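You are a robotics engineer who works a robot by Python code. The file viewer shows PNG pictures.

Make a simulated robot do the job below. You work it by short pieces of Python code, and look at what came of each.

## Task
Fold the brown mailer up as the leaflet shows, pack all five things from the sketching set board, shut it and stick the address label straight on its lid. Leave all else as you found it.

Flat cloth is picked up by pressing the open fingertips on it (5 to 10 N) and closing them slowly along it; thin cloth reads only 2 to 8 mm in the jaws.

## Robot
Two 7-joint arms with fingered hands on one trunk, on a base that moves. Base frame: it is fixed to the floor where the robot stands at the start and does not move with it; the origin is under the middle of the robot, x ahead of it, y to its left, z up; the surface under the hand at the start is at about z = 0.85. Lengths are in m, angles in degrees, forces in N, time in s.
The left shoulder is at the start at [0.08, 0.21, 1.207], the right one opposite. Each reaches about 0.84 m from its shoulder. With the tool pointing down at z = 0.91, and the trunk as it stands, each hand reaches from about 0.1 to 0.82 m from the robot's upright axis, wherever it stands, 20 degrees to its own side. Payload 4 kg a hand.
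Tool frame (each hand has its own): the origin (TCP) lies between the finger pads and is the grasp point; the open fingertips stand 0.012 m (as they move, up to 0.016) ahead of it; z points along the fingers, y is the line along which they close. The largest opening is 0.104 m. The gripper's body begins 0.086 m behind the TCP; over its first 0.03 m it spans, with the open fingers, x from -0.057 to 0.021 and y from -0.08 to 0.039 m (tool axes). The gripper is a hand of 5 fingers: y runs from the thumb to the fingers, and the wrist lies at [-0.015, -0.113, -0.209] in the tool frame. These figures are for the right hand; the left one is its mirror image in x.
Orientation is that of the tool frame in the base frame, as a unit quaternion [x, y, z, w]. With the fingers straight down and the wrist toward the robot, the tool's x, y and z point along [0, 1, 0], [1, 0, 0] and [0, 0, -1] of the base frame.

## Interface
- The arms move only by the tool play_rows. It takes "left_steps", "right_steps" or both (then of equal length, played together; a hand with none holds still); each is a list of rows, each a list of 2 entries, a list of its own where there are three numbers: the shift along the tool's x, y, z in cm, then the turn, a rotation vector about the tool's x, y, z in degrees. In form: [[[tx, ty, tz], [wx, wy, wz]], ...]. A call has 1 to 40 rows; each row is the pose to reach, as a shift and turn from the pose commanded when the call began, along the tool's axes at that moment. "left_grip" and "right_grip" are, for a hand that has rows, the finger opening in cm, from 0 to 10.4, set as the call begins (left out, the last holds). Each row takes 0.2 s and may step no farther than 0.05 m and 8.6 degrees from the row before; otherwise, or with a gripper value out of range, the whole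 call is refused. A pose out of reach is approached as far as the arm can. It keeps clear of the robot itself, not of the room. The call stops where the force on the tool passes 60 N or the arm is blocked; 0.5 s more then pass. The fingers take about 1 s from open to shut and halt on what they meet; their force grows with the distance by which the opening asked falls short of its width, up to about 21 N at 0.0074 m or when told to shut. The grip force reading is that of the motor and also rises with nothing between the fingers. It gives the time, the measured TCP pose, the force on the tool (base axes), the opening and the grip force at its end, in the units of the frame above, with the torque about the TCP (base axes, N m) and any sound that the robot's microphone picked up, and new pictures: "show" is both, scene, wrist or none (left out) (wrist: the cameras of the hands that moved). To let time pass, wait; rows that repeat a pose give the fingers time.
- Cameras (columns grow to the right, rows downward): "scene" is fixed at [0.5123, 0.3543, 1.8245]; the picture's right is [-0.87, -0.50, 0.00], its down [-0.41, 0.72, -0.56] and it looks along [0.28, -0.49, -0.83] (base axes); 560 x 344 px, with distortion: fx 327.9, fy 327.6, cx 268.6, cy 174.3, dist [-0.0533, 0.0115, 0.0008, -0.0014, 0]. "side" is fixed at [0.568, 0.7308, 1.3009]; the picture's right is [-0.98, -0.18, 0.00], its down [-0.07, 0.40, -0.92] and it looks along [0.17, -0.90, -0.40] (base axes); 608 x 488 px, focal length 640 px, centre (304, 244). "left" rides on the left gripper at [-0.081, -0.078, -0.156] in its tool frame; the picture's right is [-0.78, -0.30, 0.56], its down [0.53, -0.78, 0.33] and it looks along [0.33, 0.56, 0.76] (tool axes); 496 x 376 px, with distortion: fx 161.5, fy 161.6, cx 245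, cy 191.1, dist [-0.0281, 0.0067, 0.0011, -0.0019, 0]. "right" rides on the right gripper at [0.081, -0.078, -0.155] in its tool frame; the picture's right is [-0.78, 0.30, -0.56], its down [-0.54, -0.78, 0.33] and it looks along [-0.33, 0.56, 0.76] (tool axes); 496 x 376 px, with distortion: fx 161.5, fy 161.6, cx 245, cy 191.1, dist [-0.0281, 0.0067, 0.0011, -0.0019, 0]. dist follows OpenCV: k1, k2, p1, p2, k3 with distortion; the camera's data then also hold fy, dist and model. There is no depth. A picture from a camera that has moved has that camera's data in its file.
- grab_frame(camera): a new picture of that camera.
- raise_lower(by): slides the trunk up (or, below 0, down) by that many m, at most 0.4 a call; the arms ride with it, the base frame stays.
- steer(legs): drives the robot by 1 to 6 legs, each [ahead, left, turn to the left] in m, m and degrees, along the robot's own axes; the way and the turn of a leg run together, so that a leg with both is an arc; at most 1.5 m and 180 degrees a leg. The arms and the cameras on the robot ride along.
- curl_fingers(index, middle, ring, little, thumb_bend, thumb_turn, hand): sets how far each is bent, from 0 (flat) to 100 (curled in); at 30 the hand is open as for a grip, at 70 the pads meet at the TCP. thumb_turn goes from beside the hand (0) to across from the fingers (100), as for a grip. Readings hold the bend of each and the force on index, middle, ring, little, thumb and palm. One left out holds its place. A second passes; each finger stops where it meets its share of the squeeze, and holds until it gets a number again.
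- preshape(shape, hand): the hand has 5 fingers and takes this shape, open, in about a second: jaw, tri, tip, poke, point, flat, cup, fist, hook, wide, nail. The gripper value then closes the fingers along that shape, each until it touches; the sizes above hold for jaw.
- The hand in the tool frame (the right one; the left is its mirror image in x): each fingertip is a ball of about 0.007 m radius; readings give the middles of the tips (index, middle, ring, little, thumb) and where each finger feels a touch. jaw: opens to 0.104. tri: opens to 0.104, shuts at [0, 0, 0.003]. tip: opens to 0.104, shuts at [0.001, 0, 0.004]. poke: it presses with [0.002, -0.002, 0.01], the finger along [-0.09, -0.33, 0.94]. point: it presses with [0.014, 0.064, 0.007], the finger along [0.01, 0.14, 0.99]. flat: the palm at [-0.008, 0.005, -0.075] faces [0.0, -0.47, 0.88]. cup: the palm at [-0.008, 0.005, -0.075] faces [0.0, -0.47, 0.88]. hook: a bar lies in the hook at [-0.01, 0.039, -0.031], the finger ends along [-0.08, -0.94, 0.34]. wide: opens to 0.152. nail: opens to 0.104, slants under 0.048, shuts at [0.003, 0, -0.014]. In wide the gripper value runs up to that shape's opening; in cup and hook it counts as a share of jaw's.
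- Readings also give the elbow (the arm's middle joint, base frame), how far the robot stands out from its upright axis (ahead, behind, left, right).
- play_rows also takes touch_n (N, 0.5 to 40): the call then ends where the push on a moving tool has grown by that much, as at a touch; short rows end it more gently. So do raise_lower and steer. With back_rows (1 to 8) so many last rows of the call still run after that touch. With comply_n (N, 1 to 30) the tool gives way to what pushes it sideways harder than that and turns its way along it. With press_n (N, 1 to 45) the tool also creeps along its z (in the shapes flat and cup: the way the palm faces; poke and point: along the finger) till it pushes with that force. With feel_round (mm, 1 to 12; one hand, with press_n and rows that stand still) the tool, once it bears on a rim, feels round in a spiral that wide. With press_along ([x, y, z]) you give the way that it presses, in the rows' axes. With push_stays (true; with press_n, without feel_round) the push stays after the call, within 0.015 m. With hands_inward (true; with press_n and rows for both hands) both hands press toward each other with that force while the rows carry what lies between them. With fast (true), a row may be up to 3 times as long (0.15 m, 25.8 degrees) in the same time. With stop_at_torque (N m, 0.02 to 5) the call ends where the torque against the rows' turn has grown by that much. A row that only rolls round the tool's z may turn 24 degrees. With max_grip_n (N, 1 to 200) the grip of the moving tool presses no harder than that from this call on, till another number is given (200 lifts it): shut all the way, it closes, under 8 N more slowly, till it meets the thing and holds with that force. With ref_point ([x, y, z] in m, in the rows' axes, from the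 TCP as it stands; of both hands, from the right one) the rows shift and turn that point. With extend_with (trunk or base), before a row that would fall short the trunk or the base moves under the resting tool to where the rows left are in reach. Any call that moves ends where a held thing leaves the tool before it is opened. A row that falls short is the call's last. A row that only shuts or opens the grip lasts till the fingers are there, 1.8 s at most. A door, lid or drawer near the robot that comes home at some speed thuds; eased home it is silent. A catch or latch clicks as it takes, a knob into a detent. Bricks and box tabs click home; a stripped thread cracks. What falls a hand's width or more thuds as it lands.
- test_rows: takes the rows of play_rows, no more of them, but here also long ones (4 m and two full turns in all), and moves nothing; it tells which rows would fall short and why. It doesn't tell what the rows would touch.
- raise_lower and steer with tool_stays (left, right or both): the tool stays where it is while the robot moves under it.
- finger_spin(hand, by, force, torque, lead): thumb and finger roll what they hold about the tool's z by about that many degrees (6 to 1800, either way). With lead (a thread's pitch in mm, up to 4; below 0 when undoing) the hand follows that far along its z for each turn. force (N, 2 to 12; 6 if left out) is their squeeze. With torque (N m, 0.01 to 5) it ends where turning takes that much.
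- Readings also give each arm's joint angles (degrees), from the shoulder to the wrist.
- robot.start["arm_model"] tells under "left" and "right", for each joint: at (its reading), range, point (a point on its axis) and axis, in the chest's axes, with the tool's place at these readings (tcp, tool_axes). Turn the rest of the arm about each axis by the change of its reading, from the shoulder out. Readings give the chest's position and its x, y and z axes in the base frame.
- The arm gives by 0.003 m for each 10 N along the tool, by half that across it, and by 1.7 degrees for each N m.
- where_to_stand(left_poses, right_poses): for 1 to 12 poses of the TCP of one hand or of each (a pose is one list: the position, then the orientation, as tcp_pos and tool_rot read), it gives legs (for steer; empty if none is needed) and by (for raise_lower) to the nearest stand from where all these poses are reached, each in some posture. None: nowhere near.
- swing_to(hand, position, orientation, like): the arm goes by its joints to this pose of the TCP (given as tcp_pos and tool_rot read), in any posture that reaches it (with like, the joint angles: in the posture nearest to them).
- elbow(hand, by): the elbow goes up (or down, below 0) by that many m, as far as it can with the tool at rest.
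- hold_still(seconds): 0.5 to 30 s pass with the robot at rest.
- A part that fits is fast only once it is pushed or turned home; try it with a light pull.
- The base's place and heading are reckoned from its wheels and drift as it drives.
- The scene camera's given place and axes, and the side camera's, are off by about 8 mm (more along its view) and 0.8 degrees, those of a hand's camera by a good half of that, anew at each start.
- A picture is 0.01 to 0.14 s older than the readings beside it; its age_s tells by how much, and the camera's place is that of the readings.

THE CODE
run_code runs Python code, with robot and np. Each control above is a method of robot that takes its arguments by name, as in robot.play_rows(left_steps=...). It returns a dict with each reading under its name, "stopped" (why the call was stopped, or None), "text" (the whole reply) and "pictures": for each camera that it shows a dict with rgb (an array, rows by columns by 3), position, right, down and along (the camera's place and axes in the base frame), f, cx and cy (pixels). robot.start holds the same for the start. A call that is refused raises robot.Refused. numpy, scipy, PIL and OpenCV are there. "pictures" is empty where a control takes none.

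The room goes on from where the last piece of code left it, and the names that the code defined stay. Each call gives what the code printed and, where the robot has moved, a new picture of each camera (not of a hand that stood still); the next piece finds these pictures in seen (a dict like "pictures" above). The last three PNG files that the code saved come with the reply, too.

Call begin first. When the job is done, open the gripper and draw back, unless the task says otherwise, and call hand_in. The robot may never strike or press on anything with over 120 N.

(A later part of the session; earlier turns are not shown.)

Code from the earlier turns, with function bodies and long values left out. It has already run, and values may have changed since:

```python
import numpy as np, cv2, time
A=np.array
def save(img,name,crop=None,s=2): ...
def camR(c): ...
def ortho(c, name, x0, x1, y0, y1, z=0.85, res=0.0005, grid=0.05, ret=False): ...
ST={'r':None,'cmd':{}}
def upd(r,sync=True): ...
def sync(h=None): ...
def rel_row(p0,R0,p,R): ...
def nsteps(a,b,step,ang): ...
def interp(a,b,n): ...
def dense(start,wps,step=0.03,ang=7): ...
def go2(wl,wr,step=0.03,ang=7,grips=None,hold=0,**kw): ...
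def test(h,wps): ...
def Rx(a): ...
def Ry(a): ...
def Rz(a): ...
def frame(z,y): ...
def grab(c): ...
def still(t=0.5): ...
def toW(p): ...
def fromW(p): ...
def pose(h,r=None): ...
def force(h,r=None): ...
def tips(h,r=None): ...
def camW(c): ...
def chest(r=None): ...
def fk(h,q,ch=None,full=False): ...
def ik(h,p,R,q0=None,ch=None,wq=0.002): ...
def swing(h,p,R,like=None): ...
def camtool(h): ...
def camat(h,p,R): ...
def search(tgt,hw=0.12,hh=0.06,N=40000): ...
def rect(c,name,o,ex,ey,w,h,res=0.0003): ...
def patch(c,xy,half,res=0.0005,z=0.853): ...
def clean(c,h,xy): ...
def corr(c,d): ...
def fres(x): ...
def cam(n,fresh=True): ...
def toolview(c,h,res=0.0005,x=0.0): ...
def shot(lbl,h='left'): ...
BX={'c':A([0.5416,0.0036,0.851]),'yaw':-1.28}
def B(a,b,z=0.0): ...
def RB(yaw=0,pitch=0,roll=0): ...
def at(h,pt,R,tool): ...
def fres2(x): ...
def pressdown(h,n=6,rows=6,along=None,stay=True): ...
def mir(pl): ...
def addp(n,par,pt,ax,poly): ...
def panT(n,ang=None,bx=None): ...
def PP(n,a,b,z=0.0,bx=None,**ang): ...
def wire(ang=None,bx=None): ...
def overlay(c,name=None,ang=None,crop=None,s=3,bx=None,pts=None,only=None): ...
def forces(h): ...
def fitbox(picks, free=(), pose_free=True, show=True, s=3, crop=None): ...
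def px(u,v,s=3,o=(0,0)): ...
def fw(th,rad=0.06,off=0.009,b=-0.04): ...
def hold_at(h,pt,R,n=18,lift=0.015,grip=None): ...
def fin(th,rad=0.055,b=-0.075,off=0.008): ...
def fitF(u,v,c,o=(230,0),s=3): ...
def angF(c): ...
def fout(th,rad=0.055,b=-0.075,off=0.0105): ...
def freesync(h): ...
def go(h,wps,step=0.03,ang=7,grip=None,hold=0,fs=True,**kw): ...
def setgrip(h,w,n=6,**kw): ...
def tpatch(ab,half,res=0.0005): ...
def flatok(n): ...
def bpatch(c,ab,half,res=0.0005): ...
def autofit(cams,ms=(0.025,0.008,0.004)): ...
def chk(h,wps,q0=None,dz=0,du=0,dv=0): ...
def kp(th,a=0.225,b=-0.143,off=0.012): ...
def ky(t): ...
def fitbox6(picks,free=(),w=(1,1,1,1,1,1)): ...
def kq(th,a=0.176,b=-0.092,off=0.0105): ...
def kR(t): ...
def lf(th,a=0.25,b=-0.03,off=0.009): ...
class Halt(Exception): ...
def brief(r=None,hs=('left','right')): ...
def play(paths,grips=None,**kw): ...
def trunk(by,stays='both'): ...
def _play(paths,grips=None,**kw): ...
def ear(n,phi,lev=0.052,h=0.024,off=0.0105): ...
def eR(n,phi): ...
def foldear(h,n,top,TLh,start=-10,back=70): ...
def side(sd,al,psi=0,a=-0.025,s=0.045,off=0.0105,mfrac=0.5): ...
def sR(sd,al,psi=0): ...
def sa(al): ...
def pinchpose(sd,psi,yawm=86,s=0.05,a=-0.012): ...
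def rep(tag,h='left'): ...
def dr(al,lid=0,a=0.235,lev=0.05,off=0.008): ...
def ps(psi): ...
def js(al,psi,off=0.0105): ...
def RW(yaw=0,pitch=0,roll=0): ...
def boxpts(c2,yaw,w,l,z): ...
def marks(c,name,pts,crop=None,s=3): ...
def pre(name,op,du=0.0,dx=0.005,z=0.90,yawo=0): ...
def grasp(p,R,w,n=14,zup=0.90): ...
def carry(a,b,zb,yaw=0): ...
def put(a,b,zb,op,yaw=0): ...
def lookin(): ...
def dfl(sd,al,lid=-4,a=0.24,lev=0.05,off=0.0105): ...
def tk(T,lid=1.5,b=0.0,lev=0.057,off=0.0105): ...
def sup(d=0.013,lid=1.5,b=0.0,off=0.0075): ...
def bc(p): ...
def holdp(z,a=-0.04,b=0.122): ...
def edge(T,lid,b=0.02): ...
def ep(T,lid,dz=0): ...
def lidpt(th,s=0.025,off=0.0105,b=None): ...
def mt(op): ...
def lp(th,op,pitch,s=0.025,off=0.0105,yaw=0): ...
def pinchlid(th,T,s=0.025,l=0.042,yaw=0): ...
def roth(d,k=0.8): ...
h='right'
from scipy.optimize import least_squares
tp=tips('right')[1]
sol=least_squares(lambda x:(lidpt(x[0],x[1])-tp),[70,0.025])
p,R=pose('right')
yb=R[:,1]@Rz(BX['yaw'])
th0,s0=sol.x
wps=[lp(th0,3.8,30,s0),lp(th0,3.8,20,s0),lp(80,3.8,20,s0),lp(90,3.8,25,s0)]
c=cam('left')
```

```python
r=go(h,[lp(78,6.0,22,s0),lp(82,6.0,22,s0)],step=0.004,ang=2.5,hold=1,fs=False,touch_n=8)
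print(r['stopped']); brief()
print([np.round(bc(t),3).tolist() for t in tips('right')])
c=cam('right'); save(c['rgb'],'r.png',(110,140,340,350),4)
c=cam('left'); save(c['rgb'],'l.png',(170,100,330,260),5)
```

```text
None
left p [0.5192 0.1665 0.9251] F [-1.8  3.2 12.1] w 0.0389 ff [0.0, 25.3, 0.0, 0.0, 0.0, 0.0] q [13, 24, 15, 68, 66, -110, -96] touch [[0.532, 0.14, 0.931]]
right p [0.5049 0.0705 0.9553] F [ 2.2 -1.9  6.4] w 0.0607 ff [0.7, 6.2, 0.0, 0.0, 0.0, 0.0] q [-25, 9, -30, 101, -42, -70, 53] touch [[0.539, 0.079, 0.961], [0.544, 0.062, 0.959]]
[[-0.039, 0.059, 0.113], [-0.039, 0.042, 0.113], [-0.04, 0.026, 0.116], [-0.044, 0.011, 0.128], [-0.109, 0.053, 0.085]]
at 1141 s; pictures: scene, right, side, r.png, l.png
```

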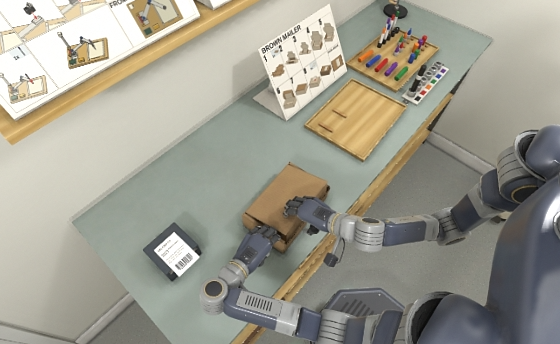

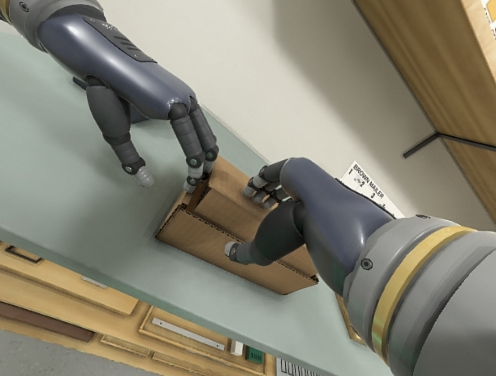

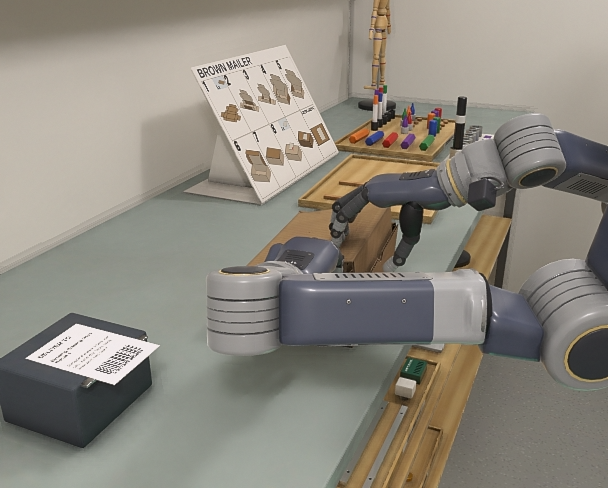

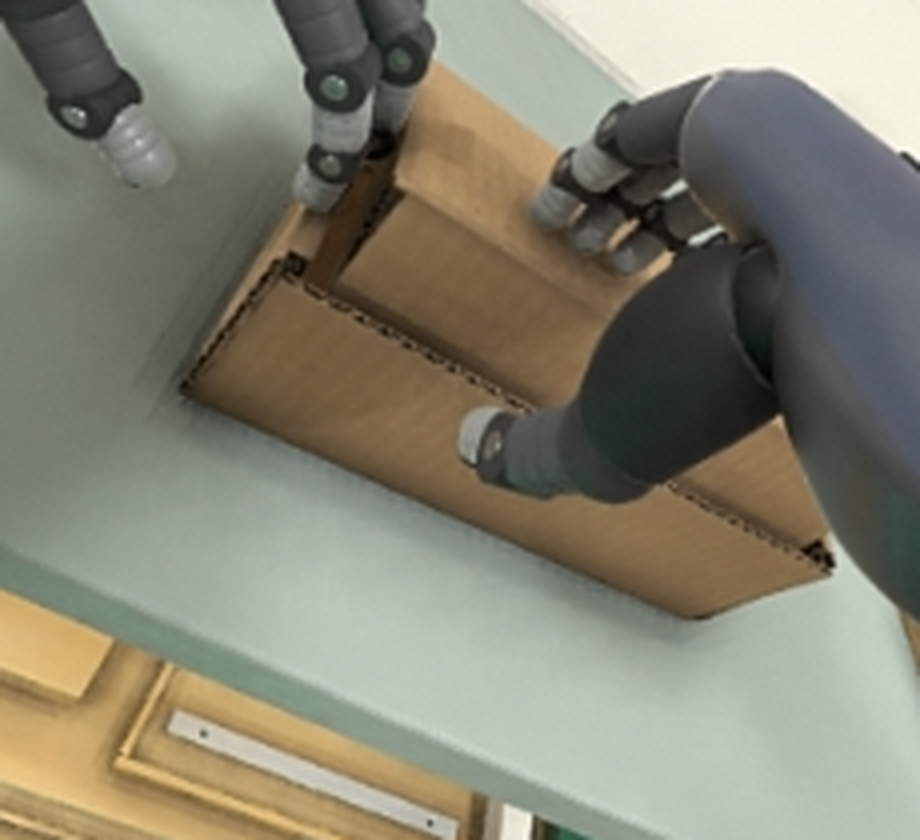

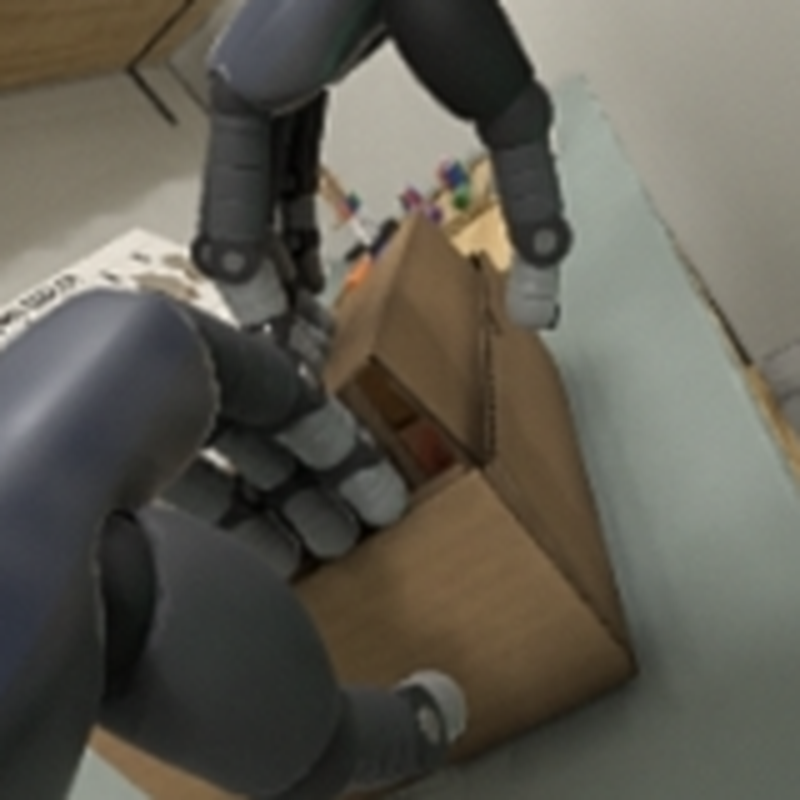

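```python
sync('left')
p,R=pose('left')
bdir=Rz(BX['yaw'])@A([0,1,0])
r=go('left',[(p+A([0,0,0.004])+0.002*bdir,R),(p+A([0,0,0.008])+0.012*bdir,R),(p+A([0,0,0.02])+0.035*bdir,R)],step=0.004,hold=1,fs=False)
print(r['stopped']); brief()
print([np.round(bc(t),3).tolist() for t in tips('right')])
c=cam('right'); save(c['rgb'],'r.png',(110,140,340,350),4)
c=cam('left'); save(c['rgb'],'l.png',(170,100,330,260),5)
```

```text
None
left p [0.5146 0.1996 0.9405] F [-0.1  0.6 -0.3] w 0.0383 ff [0.0, 0.0, 0.0, 0.0, 0.0, 0.0] q [17, 26, 16, 68, 65, -115, -94] touch []
right p [0.5049 0.0703 0.9526] F [ 0.  -1.  -0.3] w 0.0595 ff [0.0, 0.0, 0.0, 0.0, 0.0, 0.0] q [-25, 8, -30, 101, -42, -70, 53] touch []
[[-0.04, 0.058, 0.109], [-0.04, 0.041, 0.11], [-0.04, 0.026, 0.113], [-0.044, 0.011, 0.125], [-0.109, 0.053, 0.082]]
at 1144 s; pictures: scene, right, left, side, r.png, l.png
```

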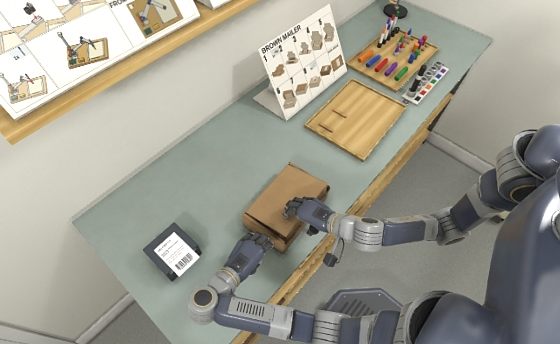

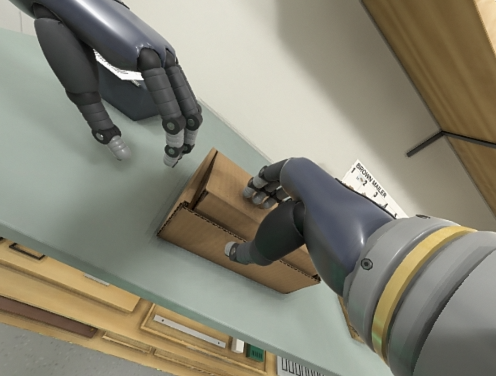

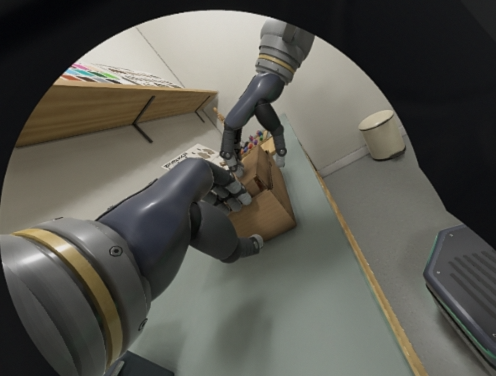

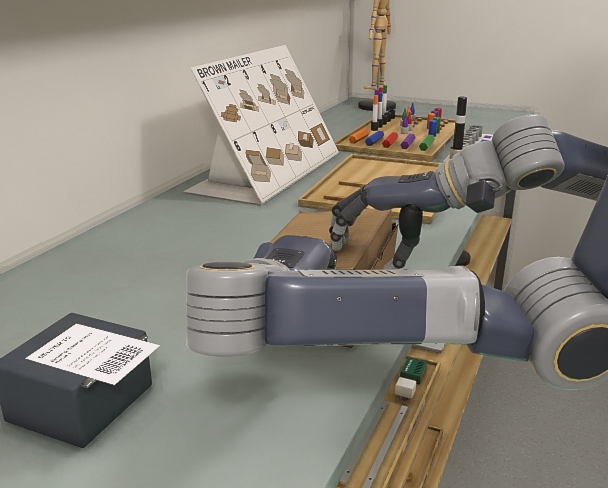

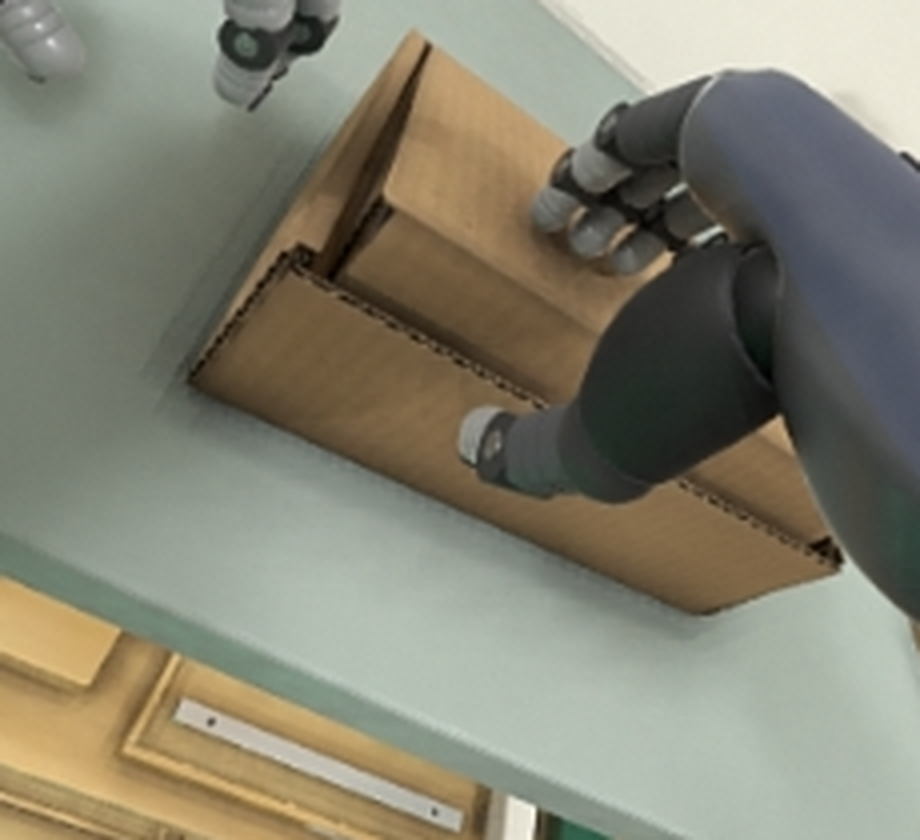

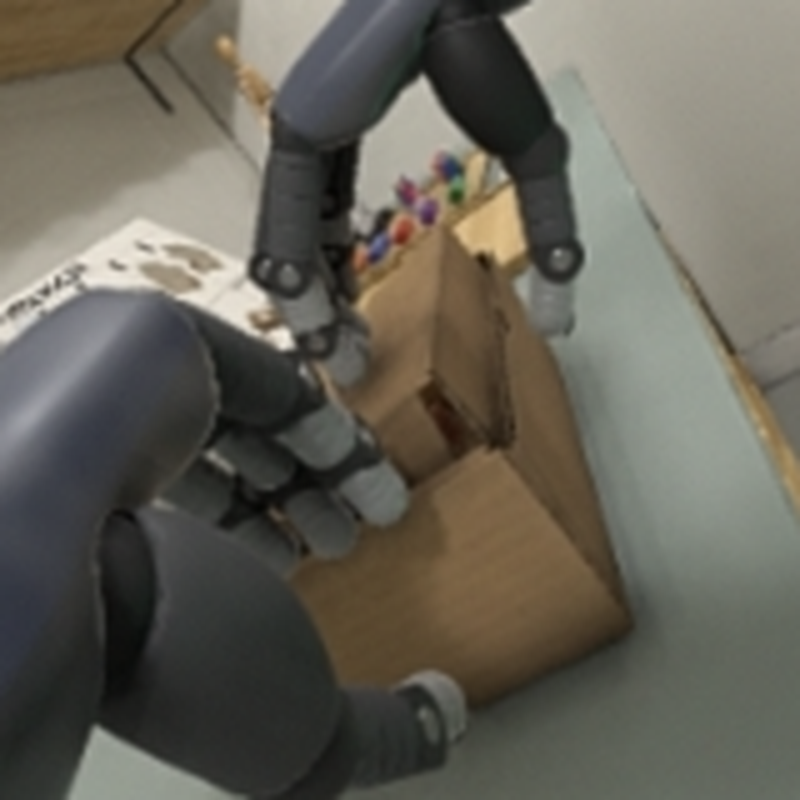

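```python
r=go(h,[lp(86,6.0,22,s0),lp(90,6.0,22,s0),lp(92,6.0,22,s0)],step=0.003,ang=2.5,hold=1,fs=False,touch_n=7)
print(r['stopped']); print(r['text'][-400:]); brief()
print([np.round(bc(t),4).tolist() for t in tips('right')])
c=cam('right'); save(c['rgb'],'r.png',(110,100,340,330),4)
c=cam('left'); save(c['rgb'],'l.png',(170,100,330,260),5)
```

```text
None
.3, -30.5, 98.7, -43.8, -66.6, 55.8]
right_elbow: [0.2305, -0.2215, 0.988]
right joints allow a turn about the tool's z of: [150.0, -260.0]
trunk travel left (down, up): [-0.663, 0.177]
robot x, y, heading: [0.1862, 0.0111, -13.3]
stands out: [0.514, 0.27, 0.449, 0.295]
chest position: [0.1889, 0.0103, 1.287]
chest axes: [[0.9721, -0.2344, -0.0019], [0.2344, 0.9721, -0.0006], [0.002, 0.0002, 1.0]]
left p [0.5147 0.1995 0.9403] F [ 0.1 -0.3  0.7] w 0.0383 ff [0.0, 0.0, 0.0, 0.0, 0.0, 0.0] q [17, 26, 15, 68, 65, -115, -94] touch []
right p [0.5026 0.0692 0.929 ] F [ 0.4 -1.7  1.2] w 0.059 ff [0.1, 1.3, 0.0, 0.0, 0.0, 0.0] q [-25, 6, -30, 99, -44, -67, 56] touch [[0.541, 0.061, 0.932]]
[[-0.0423, 0.057, 0.0858], [-0.0431, 0.0409, 0.0853], [-0.0427, 0.0247, 0.0894], [-0.046, 0.0098, 0.1018], [-0.1118, 0.052, 0.0587]]
at 1146 s; pictures: scene, right, side, r.png, l.png
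```

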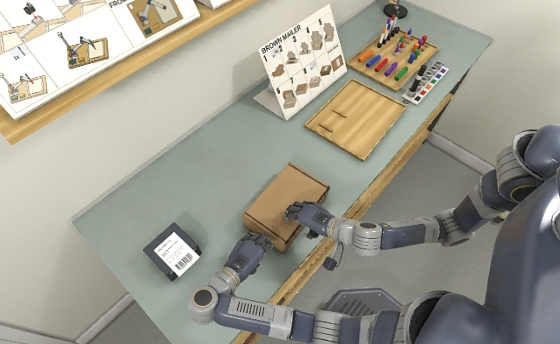

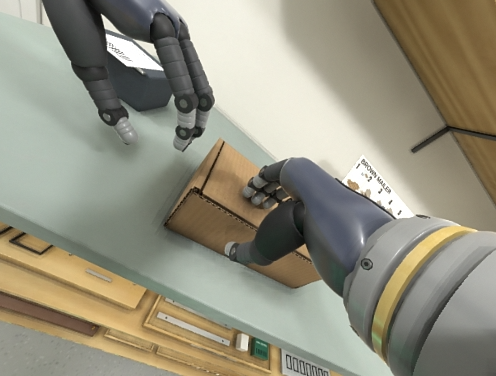

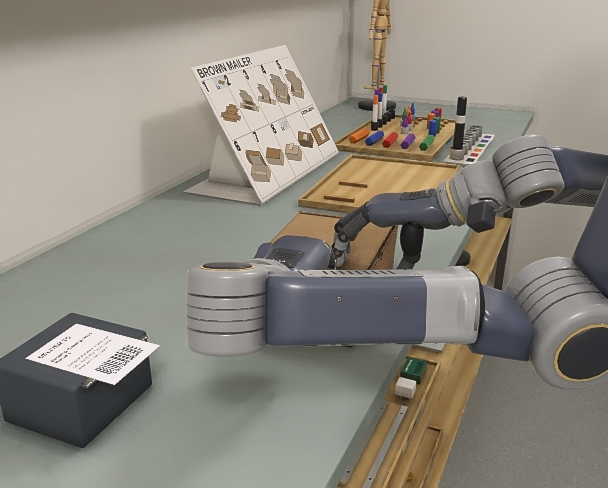

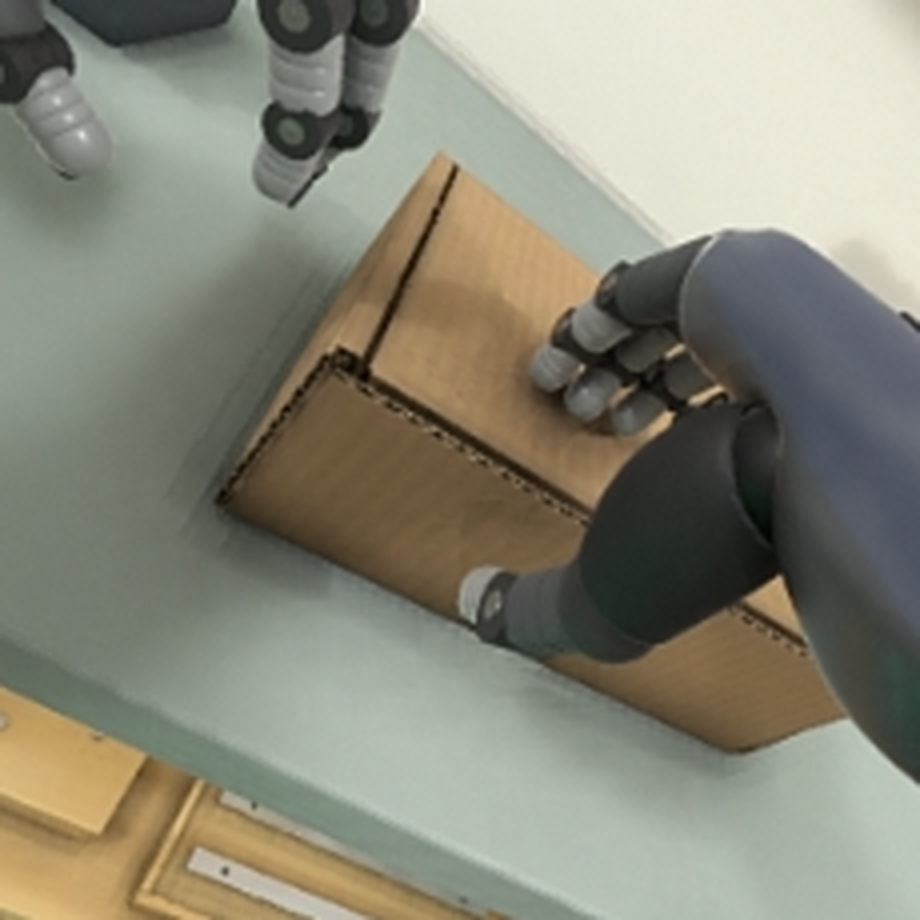

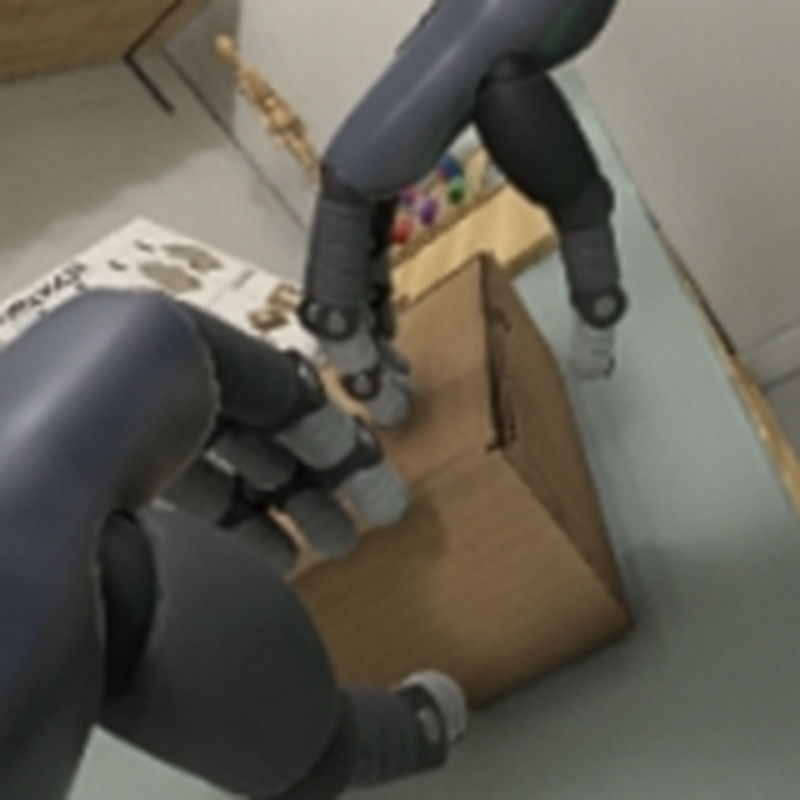

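```python
p,R=ST['cmd']['right'] if isinstance(ST['cmd']['right'],tuple) else pose('right')
r=go(h,[(p+A([0,0,0.015]),R),(p+A([-0.01,0,0.05]),R)],step=0.008,hold=1,fs=False)
pl,Rl=pose('left')
r=go('left',[(pl+A([-0.01,0.01,0.06]),Rl)],step=0.015,hold=1,fs=False)
still(2)
brief()
c=cam('right'); save(c['rgb'],'r.png',(110,130,340,360),4)
c=cam('side'); save(c['rgb'],'s.png',(200,180,440,380),4)
c=cam('scene'); save(c['rgb'],'sc.png',(130,140,350,300),5)
```

```text
left p [0.5037 0.2068 0.9948] F [-0.  0. -0.] w 0.0385 ff [0.0, 0.0, 0.0, 0.0, 0.0, 0.1] q [29, 27, -1, 78, 75, -115, -82] touch []
right p [0.4905 0.0702 0.9795] F [-0.1 -0.1 -0. ] w 0.0591 ff [0.0, 0.0, 0.0, 0.0, 0.0, 0.0] q [-27, 10, -31, 106, -41, -76, 50] touch []
at 1152 s; pictures: scene, right, left, side, r.png, s.png, sc.png
```

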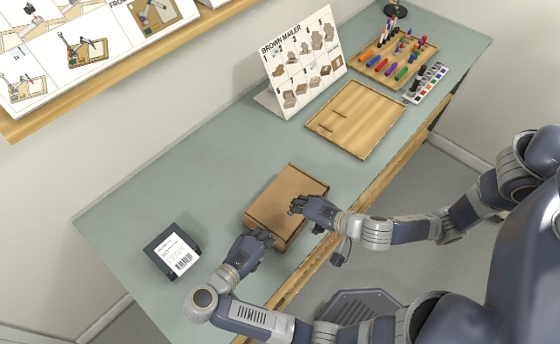

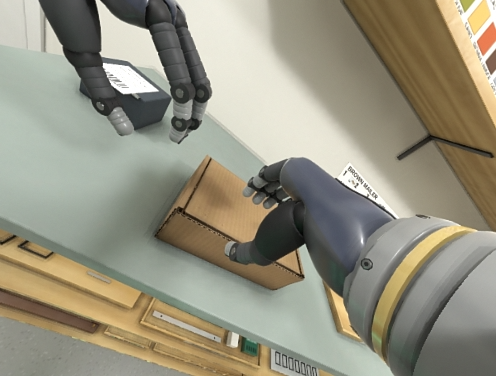

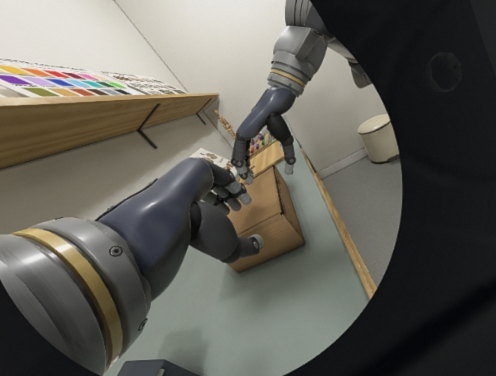

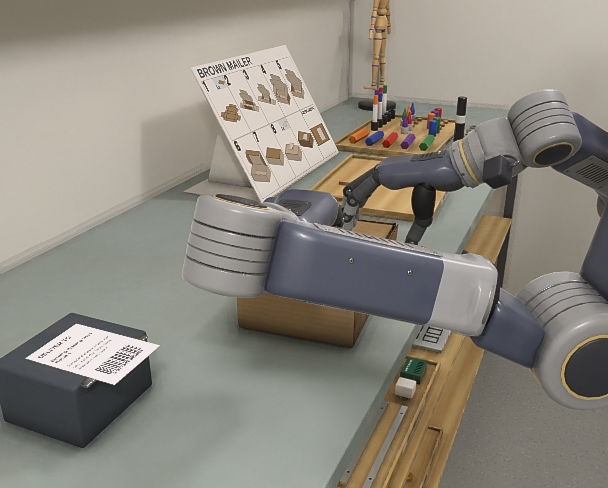

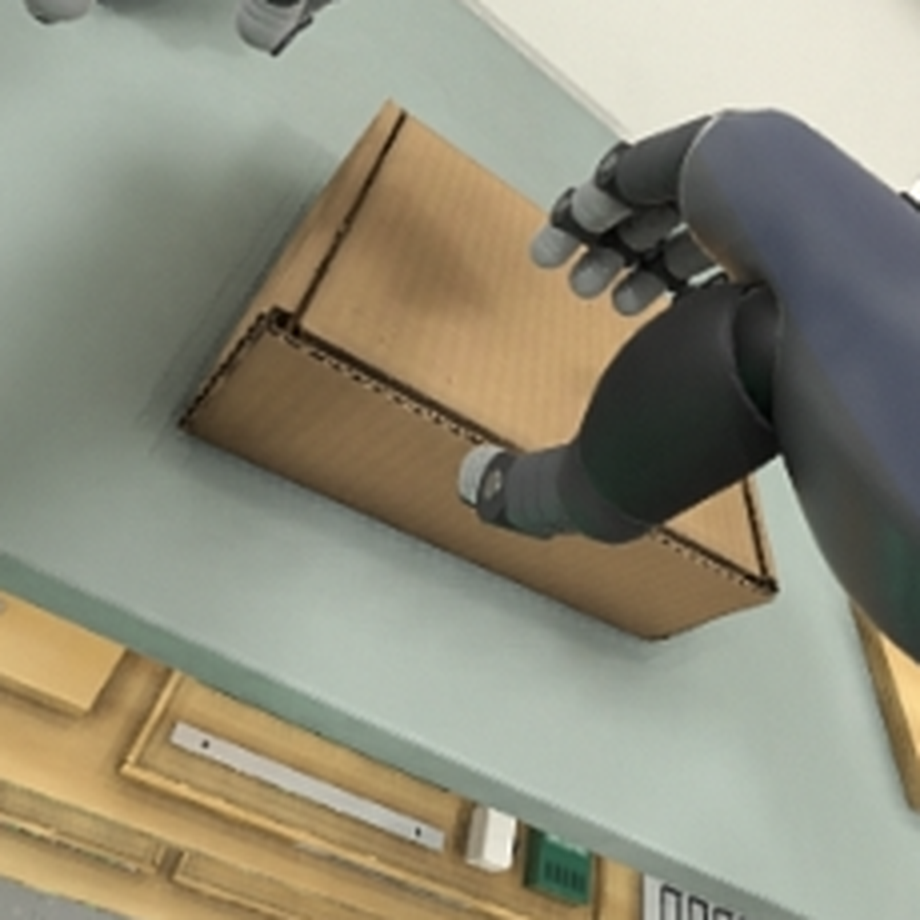

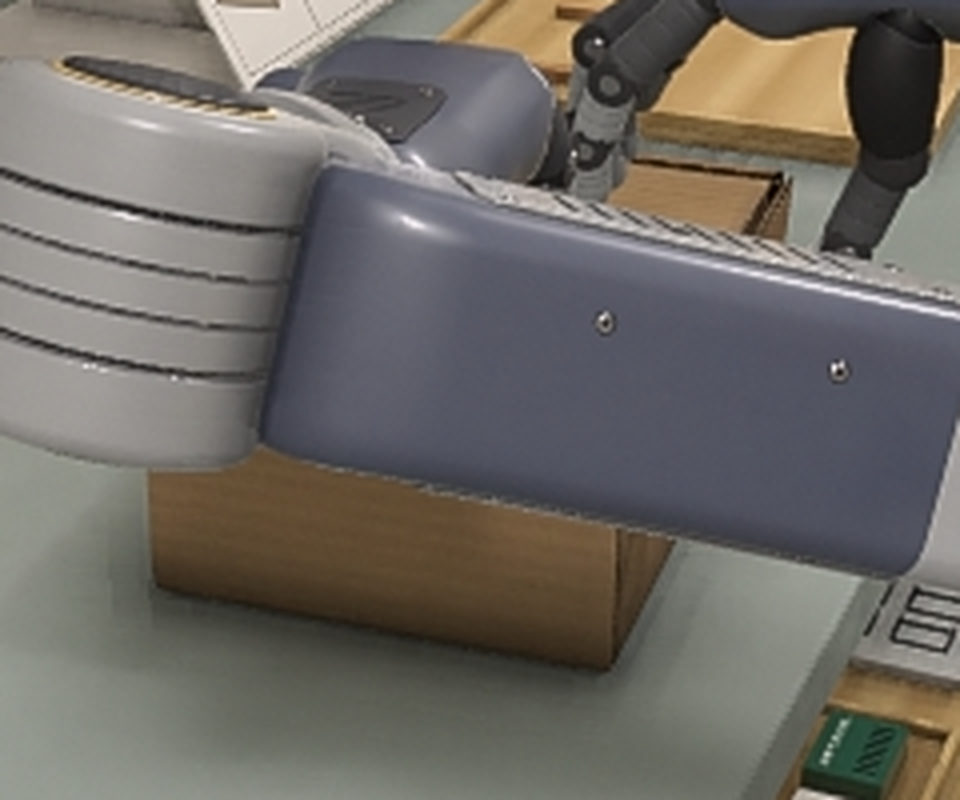

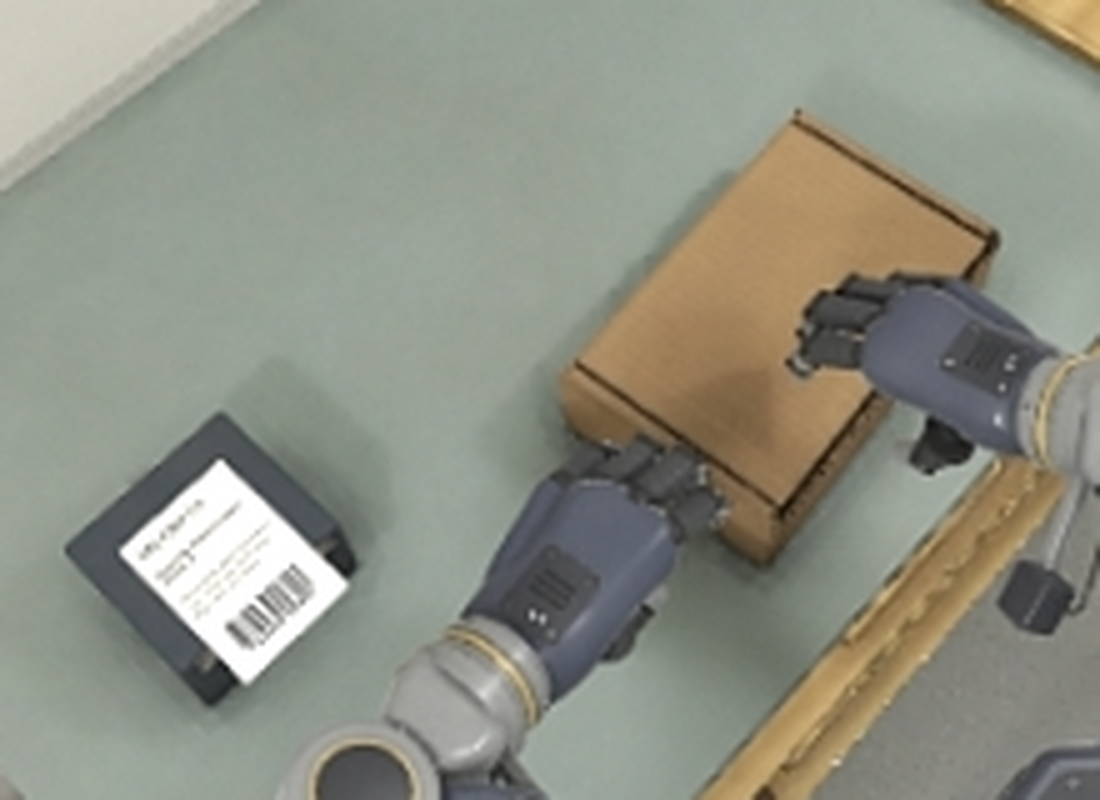

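```python
wl=[(A([0.51,0.25,1.04]),RW(-45,35)),(A([0.58,0.32,1.02]),RW(0,35))]
print(chk('left',wl))
wr=[(A([0.48,-0.05,1.05]),RW(0,25))]
print(chk('right',wr))
r=go('right',wr,step=0.02)
r=go('left',wl,step=0.02,ang=6,hold=1)
brief()
c=cam('left'); CL1=c; save(c['rgb'],'l.png',None,2)
c=cam('side'); CS1=c; save(c['rgb'],'s.png',(0,280,200,460),5)
```

```text
l [0.51 0.25 1.04] err 0.0000 0.0 [ 33.  12.   7. 106.  70. -94. -62.] elb [0.18 0.24 0.99] wr [0.37 0.41 1.15]
l [0.58 0.32 1.02] err 0.0000 0.0 [ 25.   1.   1. 112.  34. -49. -32.] elb [0.13 0.22 0.99] wr [0.37 0.34 1.13]
None
r [ 0.48 -0.05  1.05] err 0.0000 0.0 [-19.  -0. -23. 129. -37. -77.  32.] elb [ 0.12 -0.21  0.99] wr [ 0.29 -0.07  1.19]
None
left p [0.581  0.3199 1.02  ] F [ 0.  -0.5 -0.6] w 0.0385 ff [0.0, 0.0, 0.0, 0.0, 0.0, 0.0] q [27, 1, -1, 113, 34, -49, -32] touch []
right p [ 0.4808 -0.0501  1.0513] F [-0.2 -0.4 -0.6] w 0.0591 ff [0.0, 0.0, 0.0, 0.0, 0.0, 0.0] q [-18, 0, -24, 130, -37, -77, 32] touch []
at 1158 s; pictures: scene, right, left, side, l.png, s.png
```

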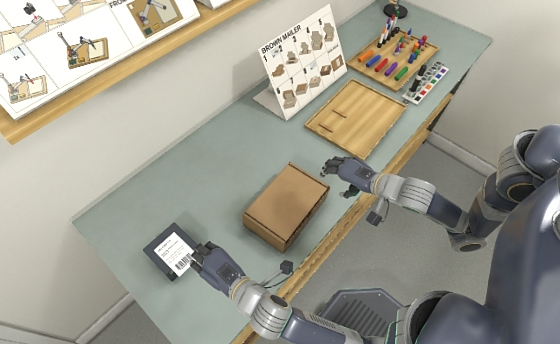

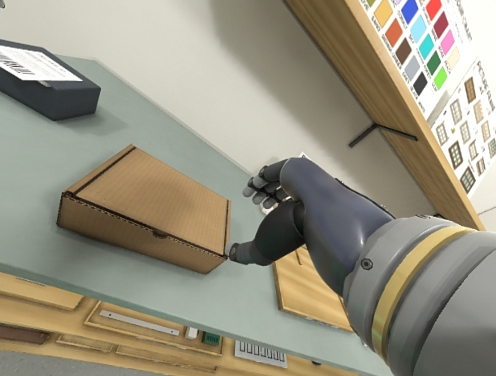

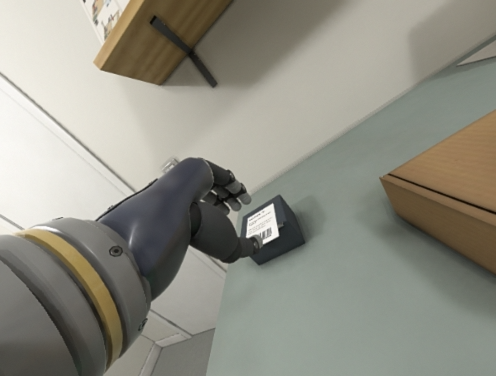

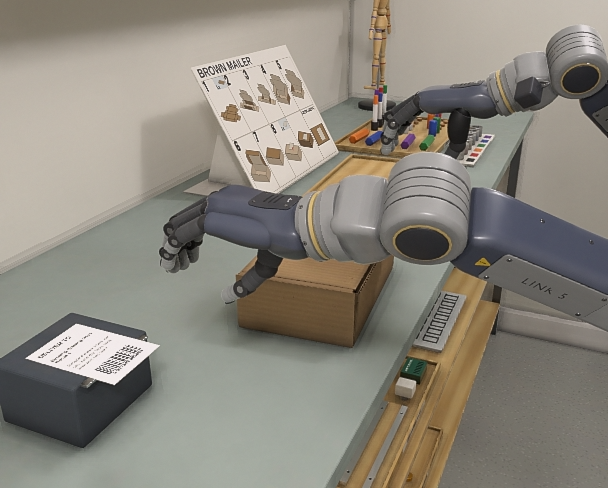

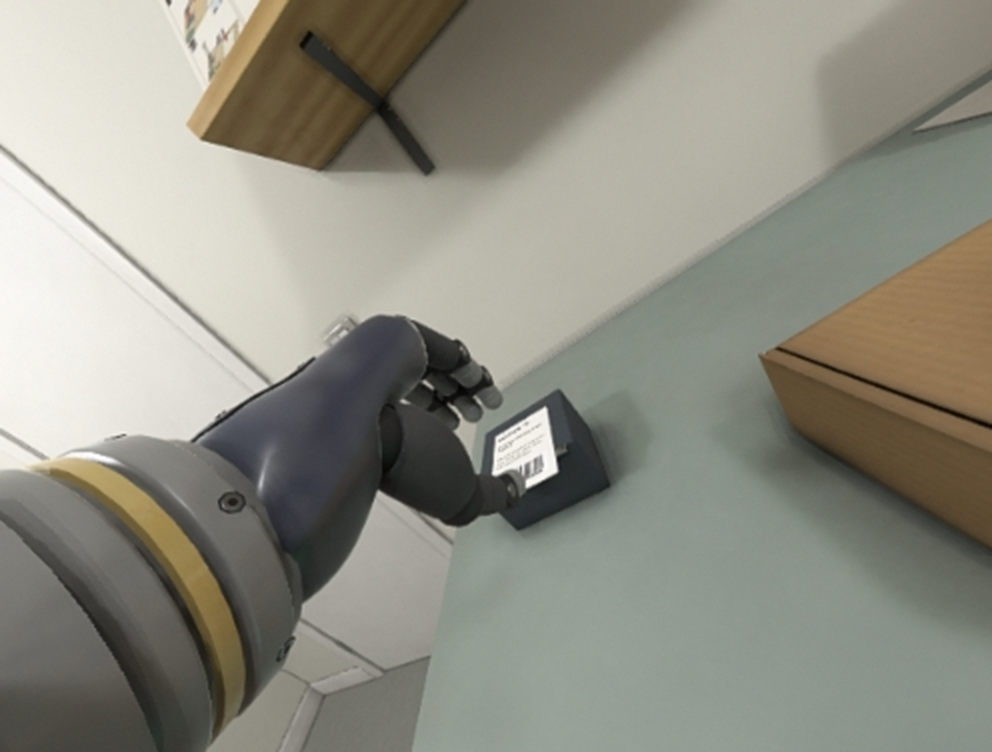

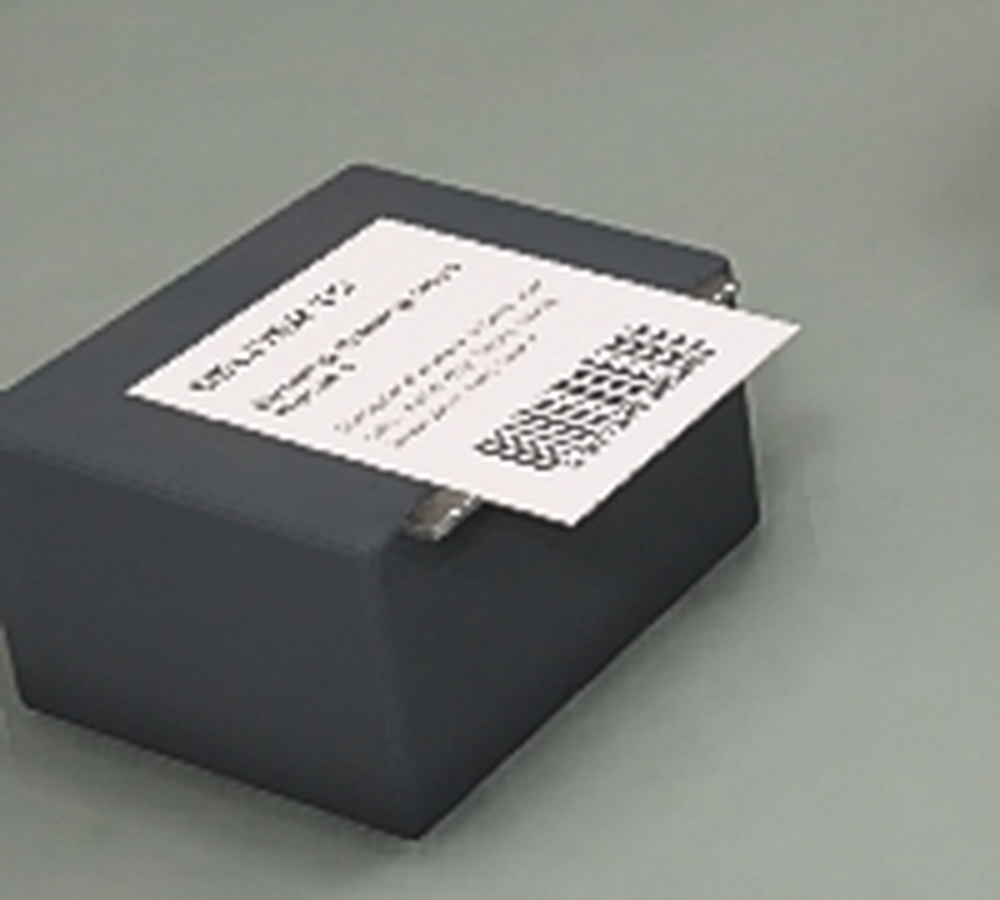

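```python
w1=[(A([0.68,0.46,0.99]),RW(10,25))]
w2=[(A([0.64,0.47,0.93]),RW(10,45))]
print(chk('left',w1+w2))
r=go('left',[(A([0.62,0.42,1.02]),RW(5,30))]+w1,step=0.02,ang=6,hold=1)
brief(hs=('left',))
c=cam('left'); CL2=c; save(c['rgb'],'l.png',None,2)
```

```text
l [0.68 0.46 0.99] err 0.0000 0.0 [ 31.  30.   1.  78.  25. -51. -28.] elb [0.25 0.29 1.02] wr [0.49 0.44 1.13]
l [0.64 0.47 0.93] err 0.0000 0.0 [ 31.  14.  10.  74.  77. -31. -82.] elb [0.19 0.25 0.99] wr [0.41 0.45 1.  ]
None
left p [0.6803 0.4593 0.9923] F [ 0.2 -0.4  1. ] w 0.0385 ff [0.1, 0.0, 0.0, 0.0, 0.0, 0.1] q [32, 30, 0, 79, 25, -52, -27] touch []
at 1160 s; pictures: scene, left, side, l.png
```

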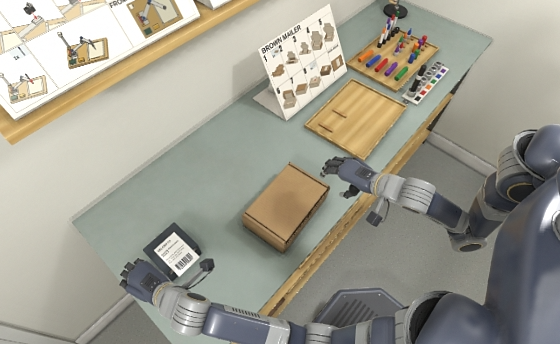

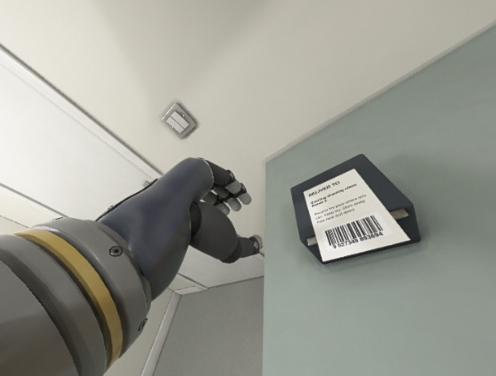

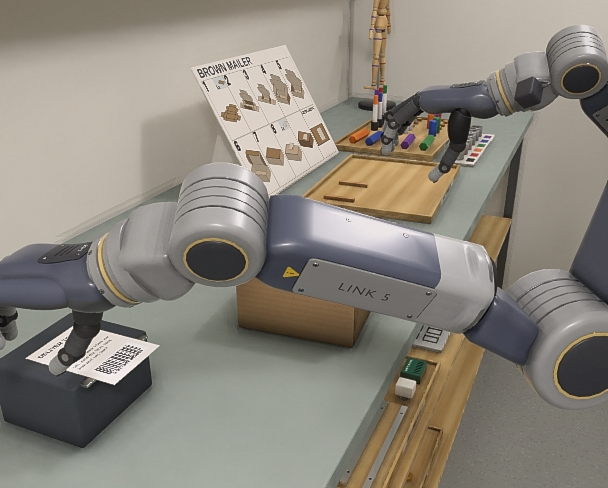

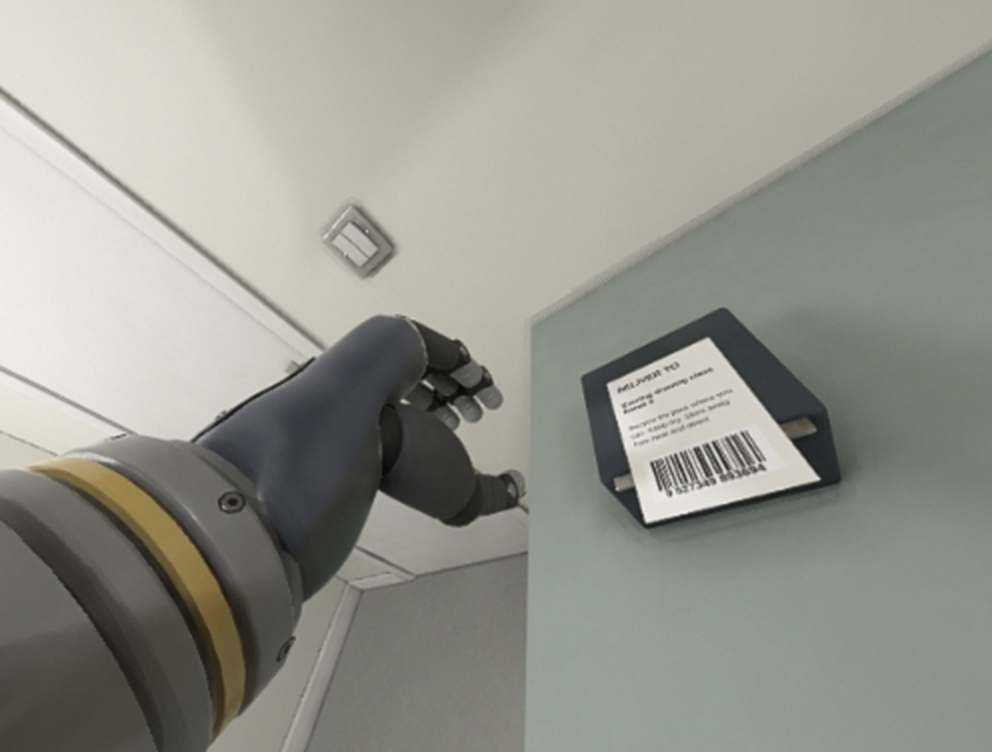

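```python
w2=[(A([0.72,0.455,0.97]),RW(12,10))]
print(chk('left',w2))
r=go('left',[(A([0.70,0.46,1.0]),RW(12,15))],step=0.02,ang=6,hold=2)
brief(hs=('left',))
c=cam('left'); CL3=c; save(c['rgb'],'l3.png',(260,100,460,300),5)
save(CL2['rgb'],'l2.png',(270,130,440,280),6)
save(CL1['rgb'],'l1.png',(230,185,320,275),10)
print(CL1['position'],CL2['position'],CL3['position'])
```

```text
l [0.72  0.455 0.97 ] err 0.0000 0.0 [ 28.  45.  -3.  60.  13. -59. -15.] elb [0.31 0.32 1.06] wr [0.57 0.44 1.16]
None
left p [0.7001 0.4618 1.0007] F [ 0.2  0.  -0.1] w 0.0385 ff [0.0, 0.0, 0.0, 0.1, 0.0, 0.1] q [30, 40, -1, 71, 15, -62, -17] touch []
[0.4264 0.2444 1.1071] [0.5578 0.3616 1.1023] [0.6032 0.3618 1.136 ]
at 1161 s; pictures: scene, left, side, l3.png, l2.png, l1.png
```

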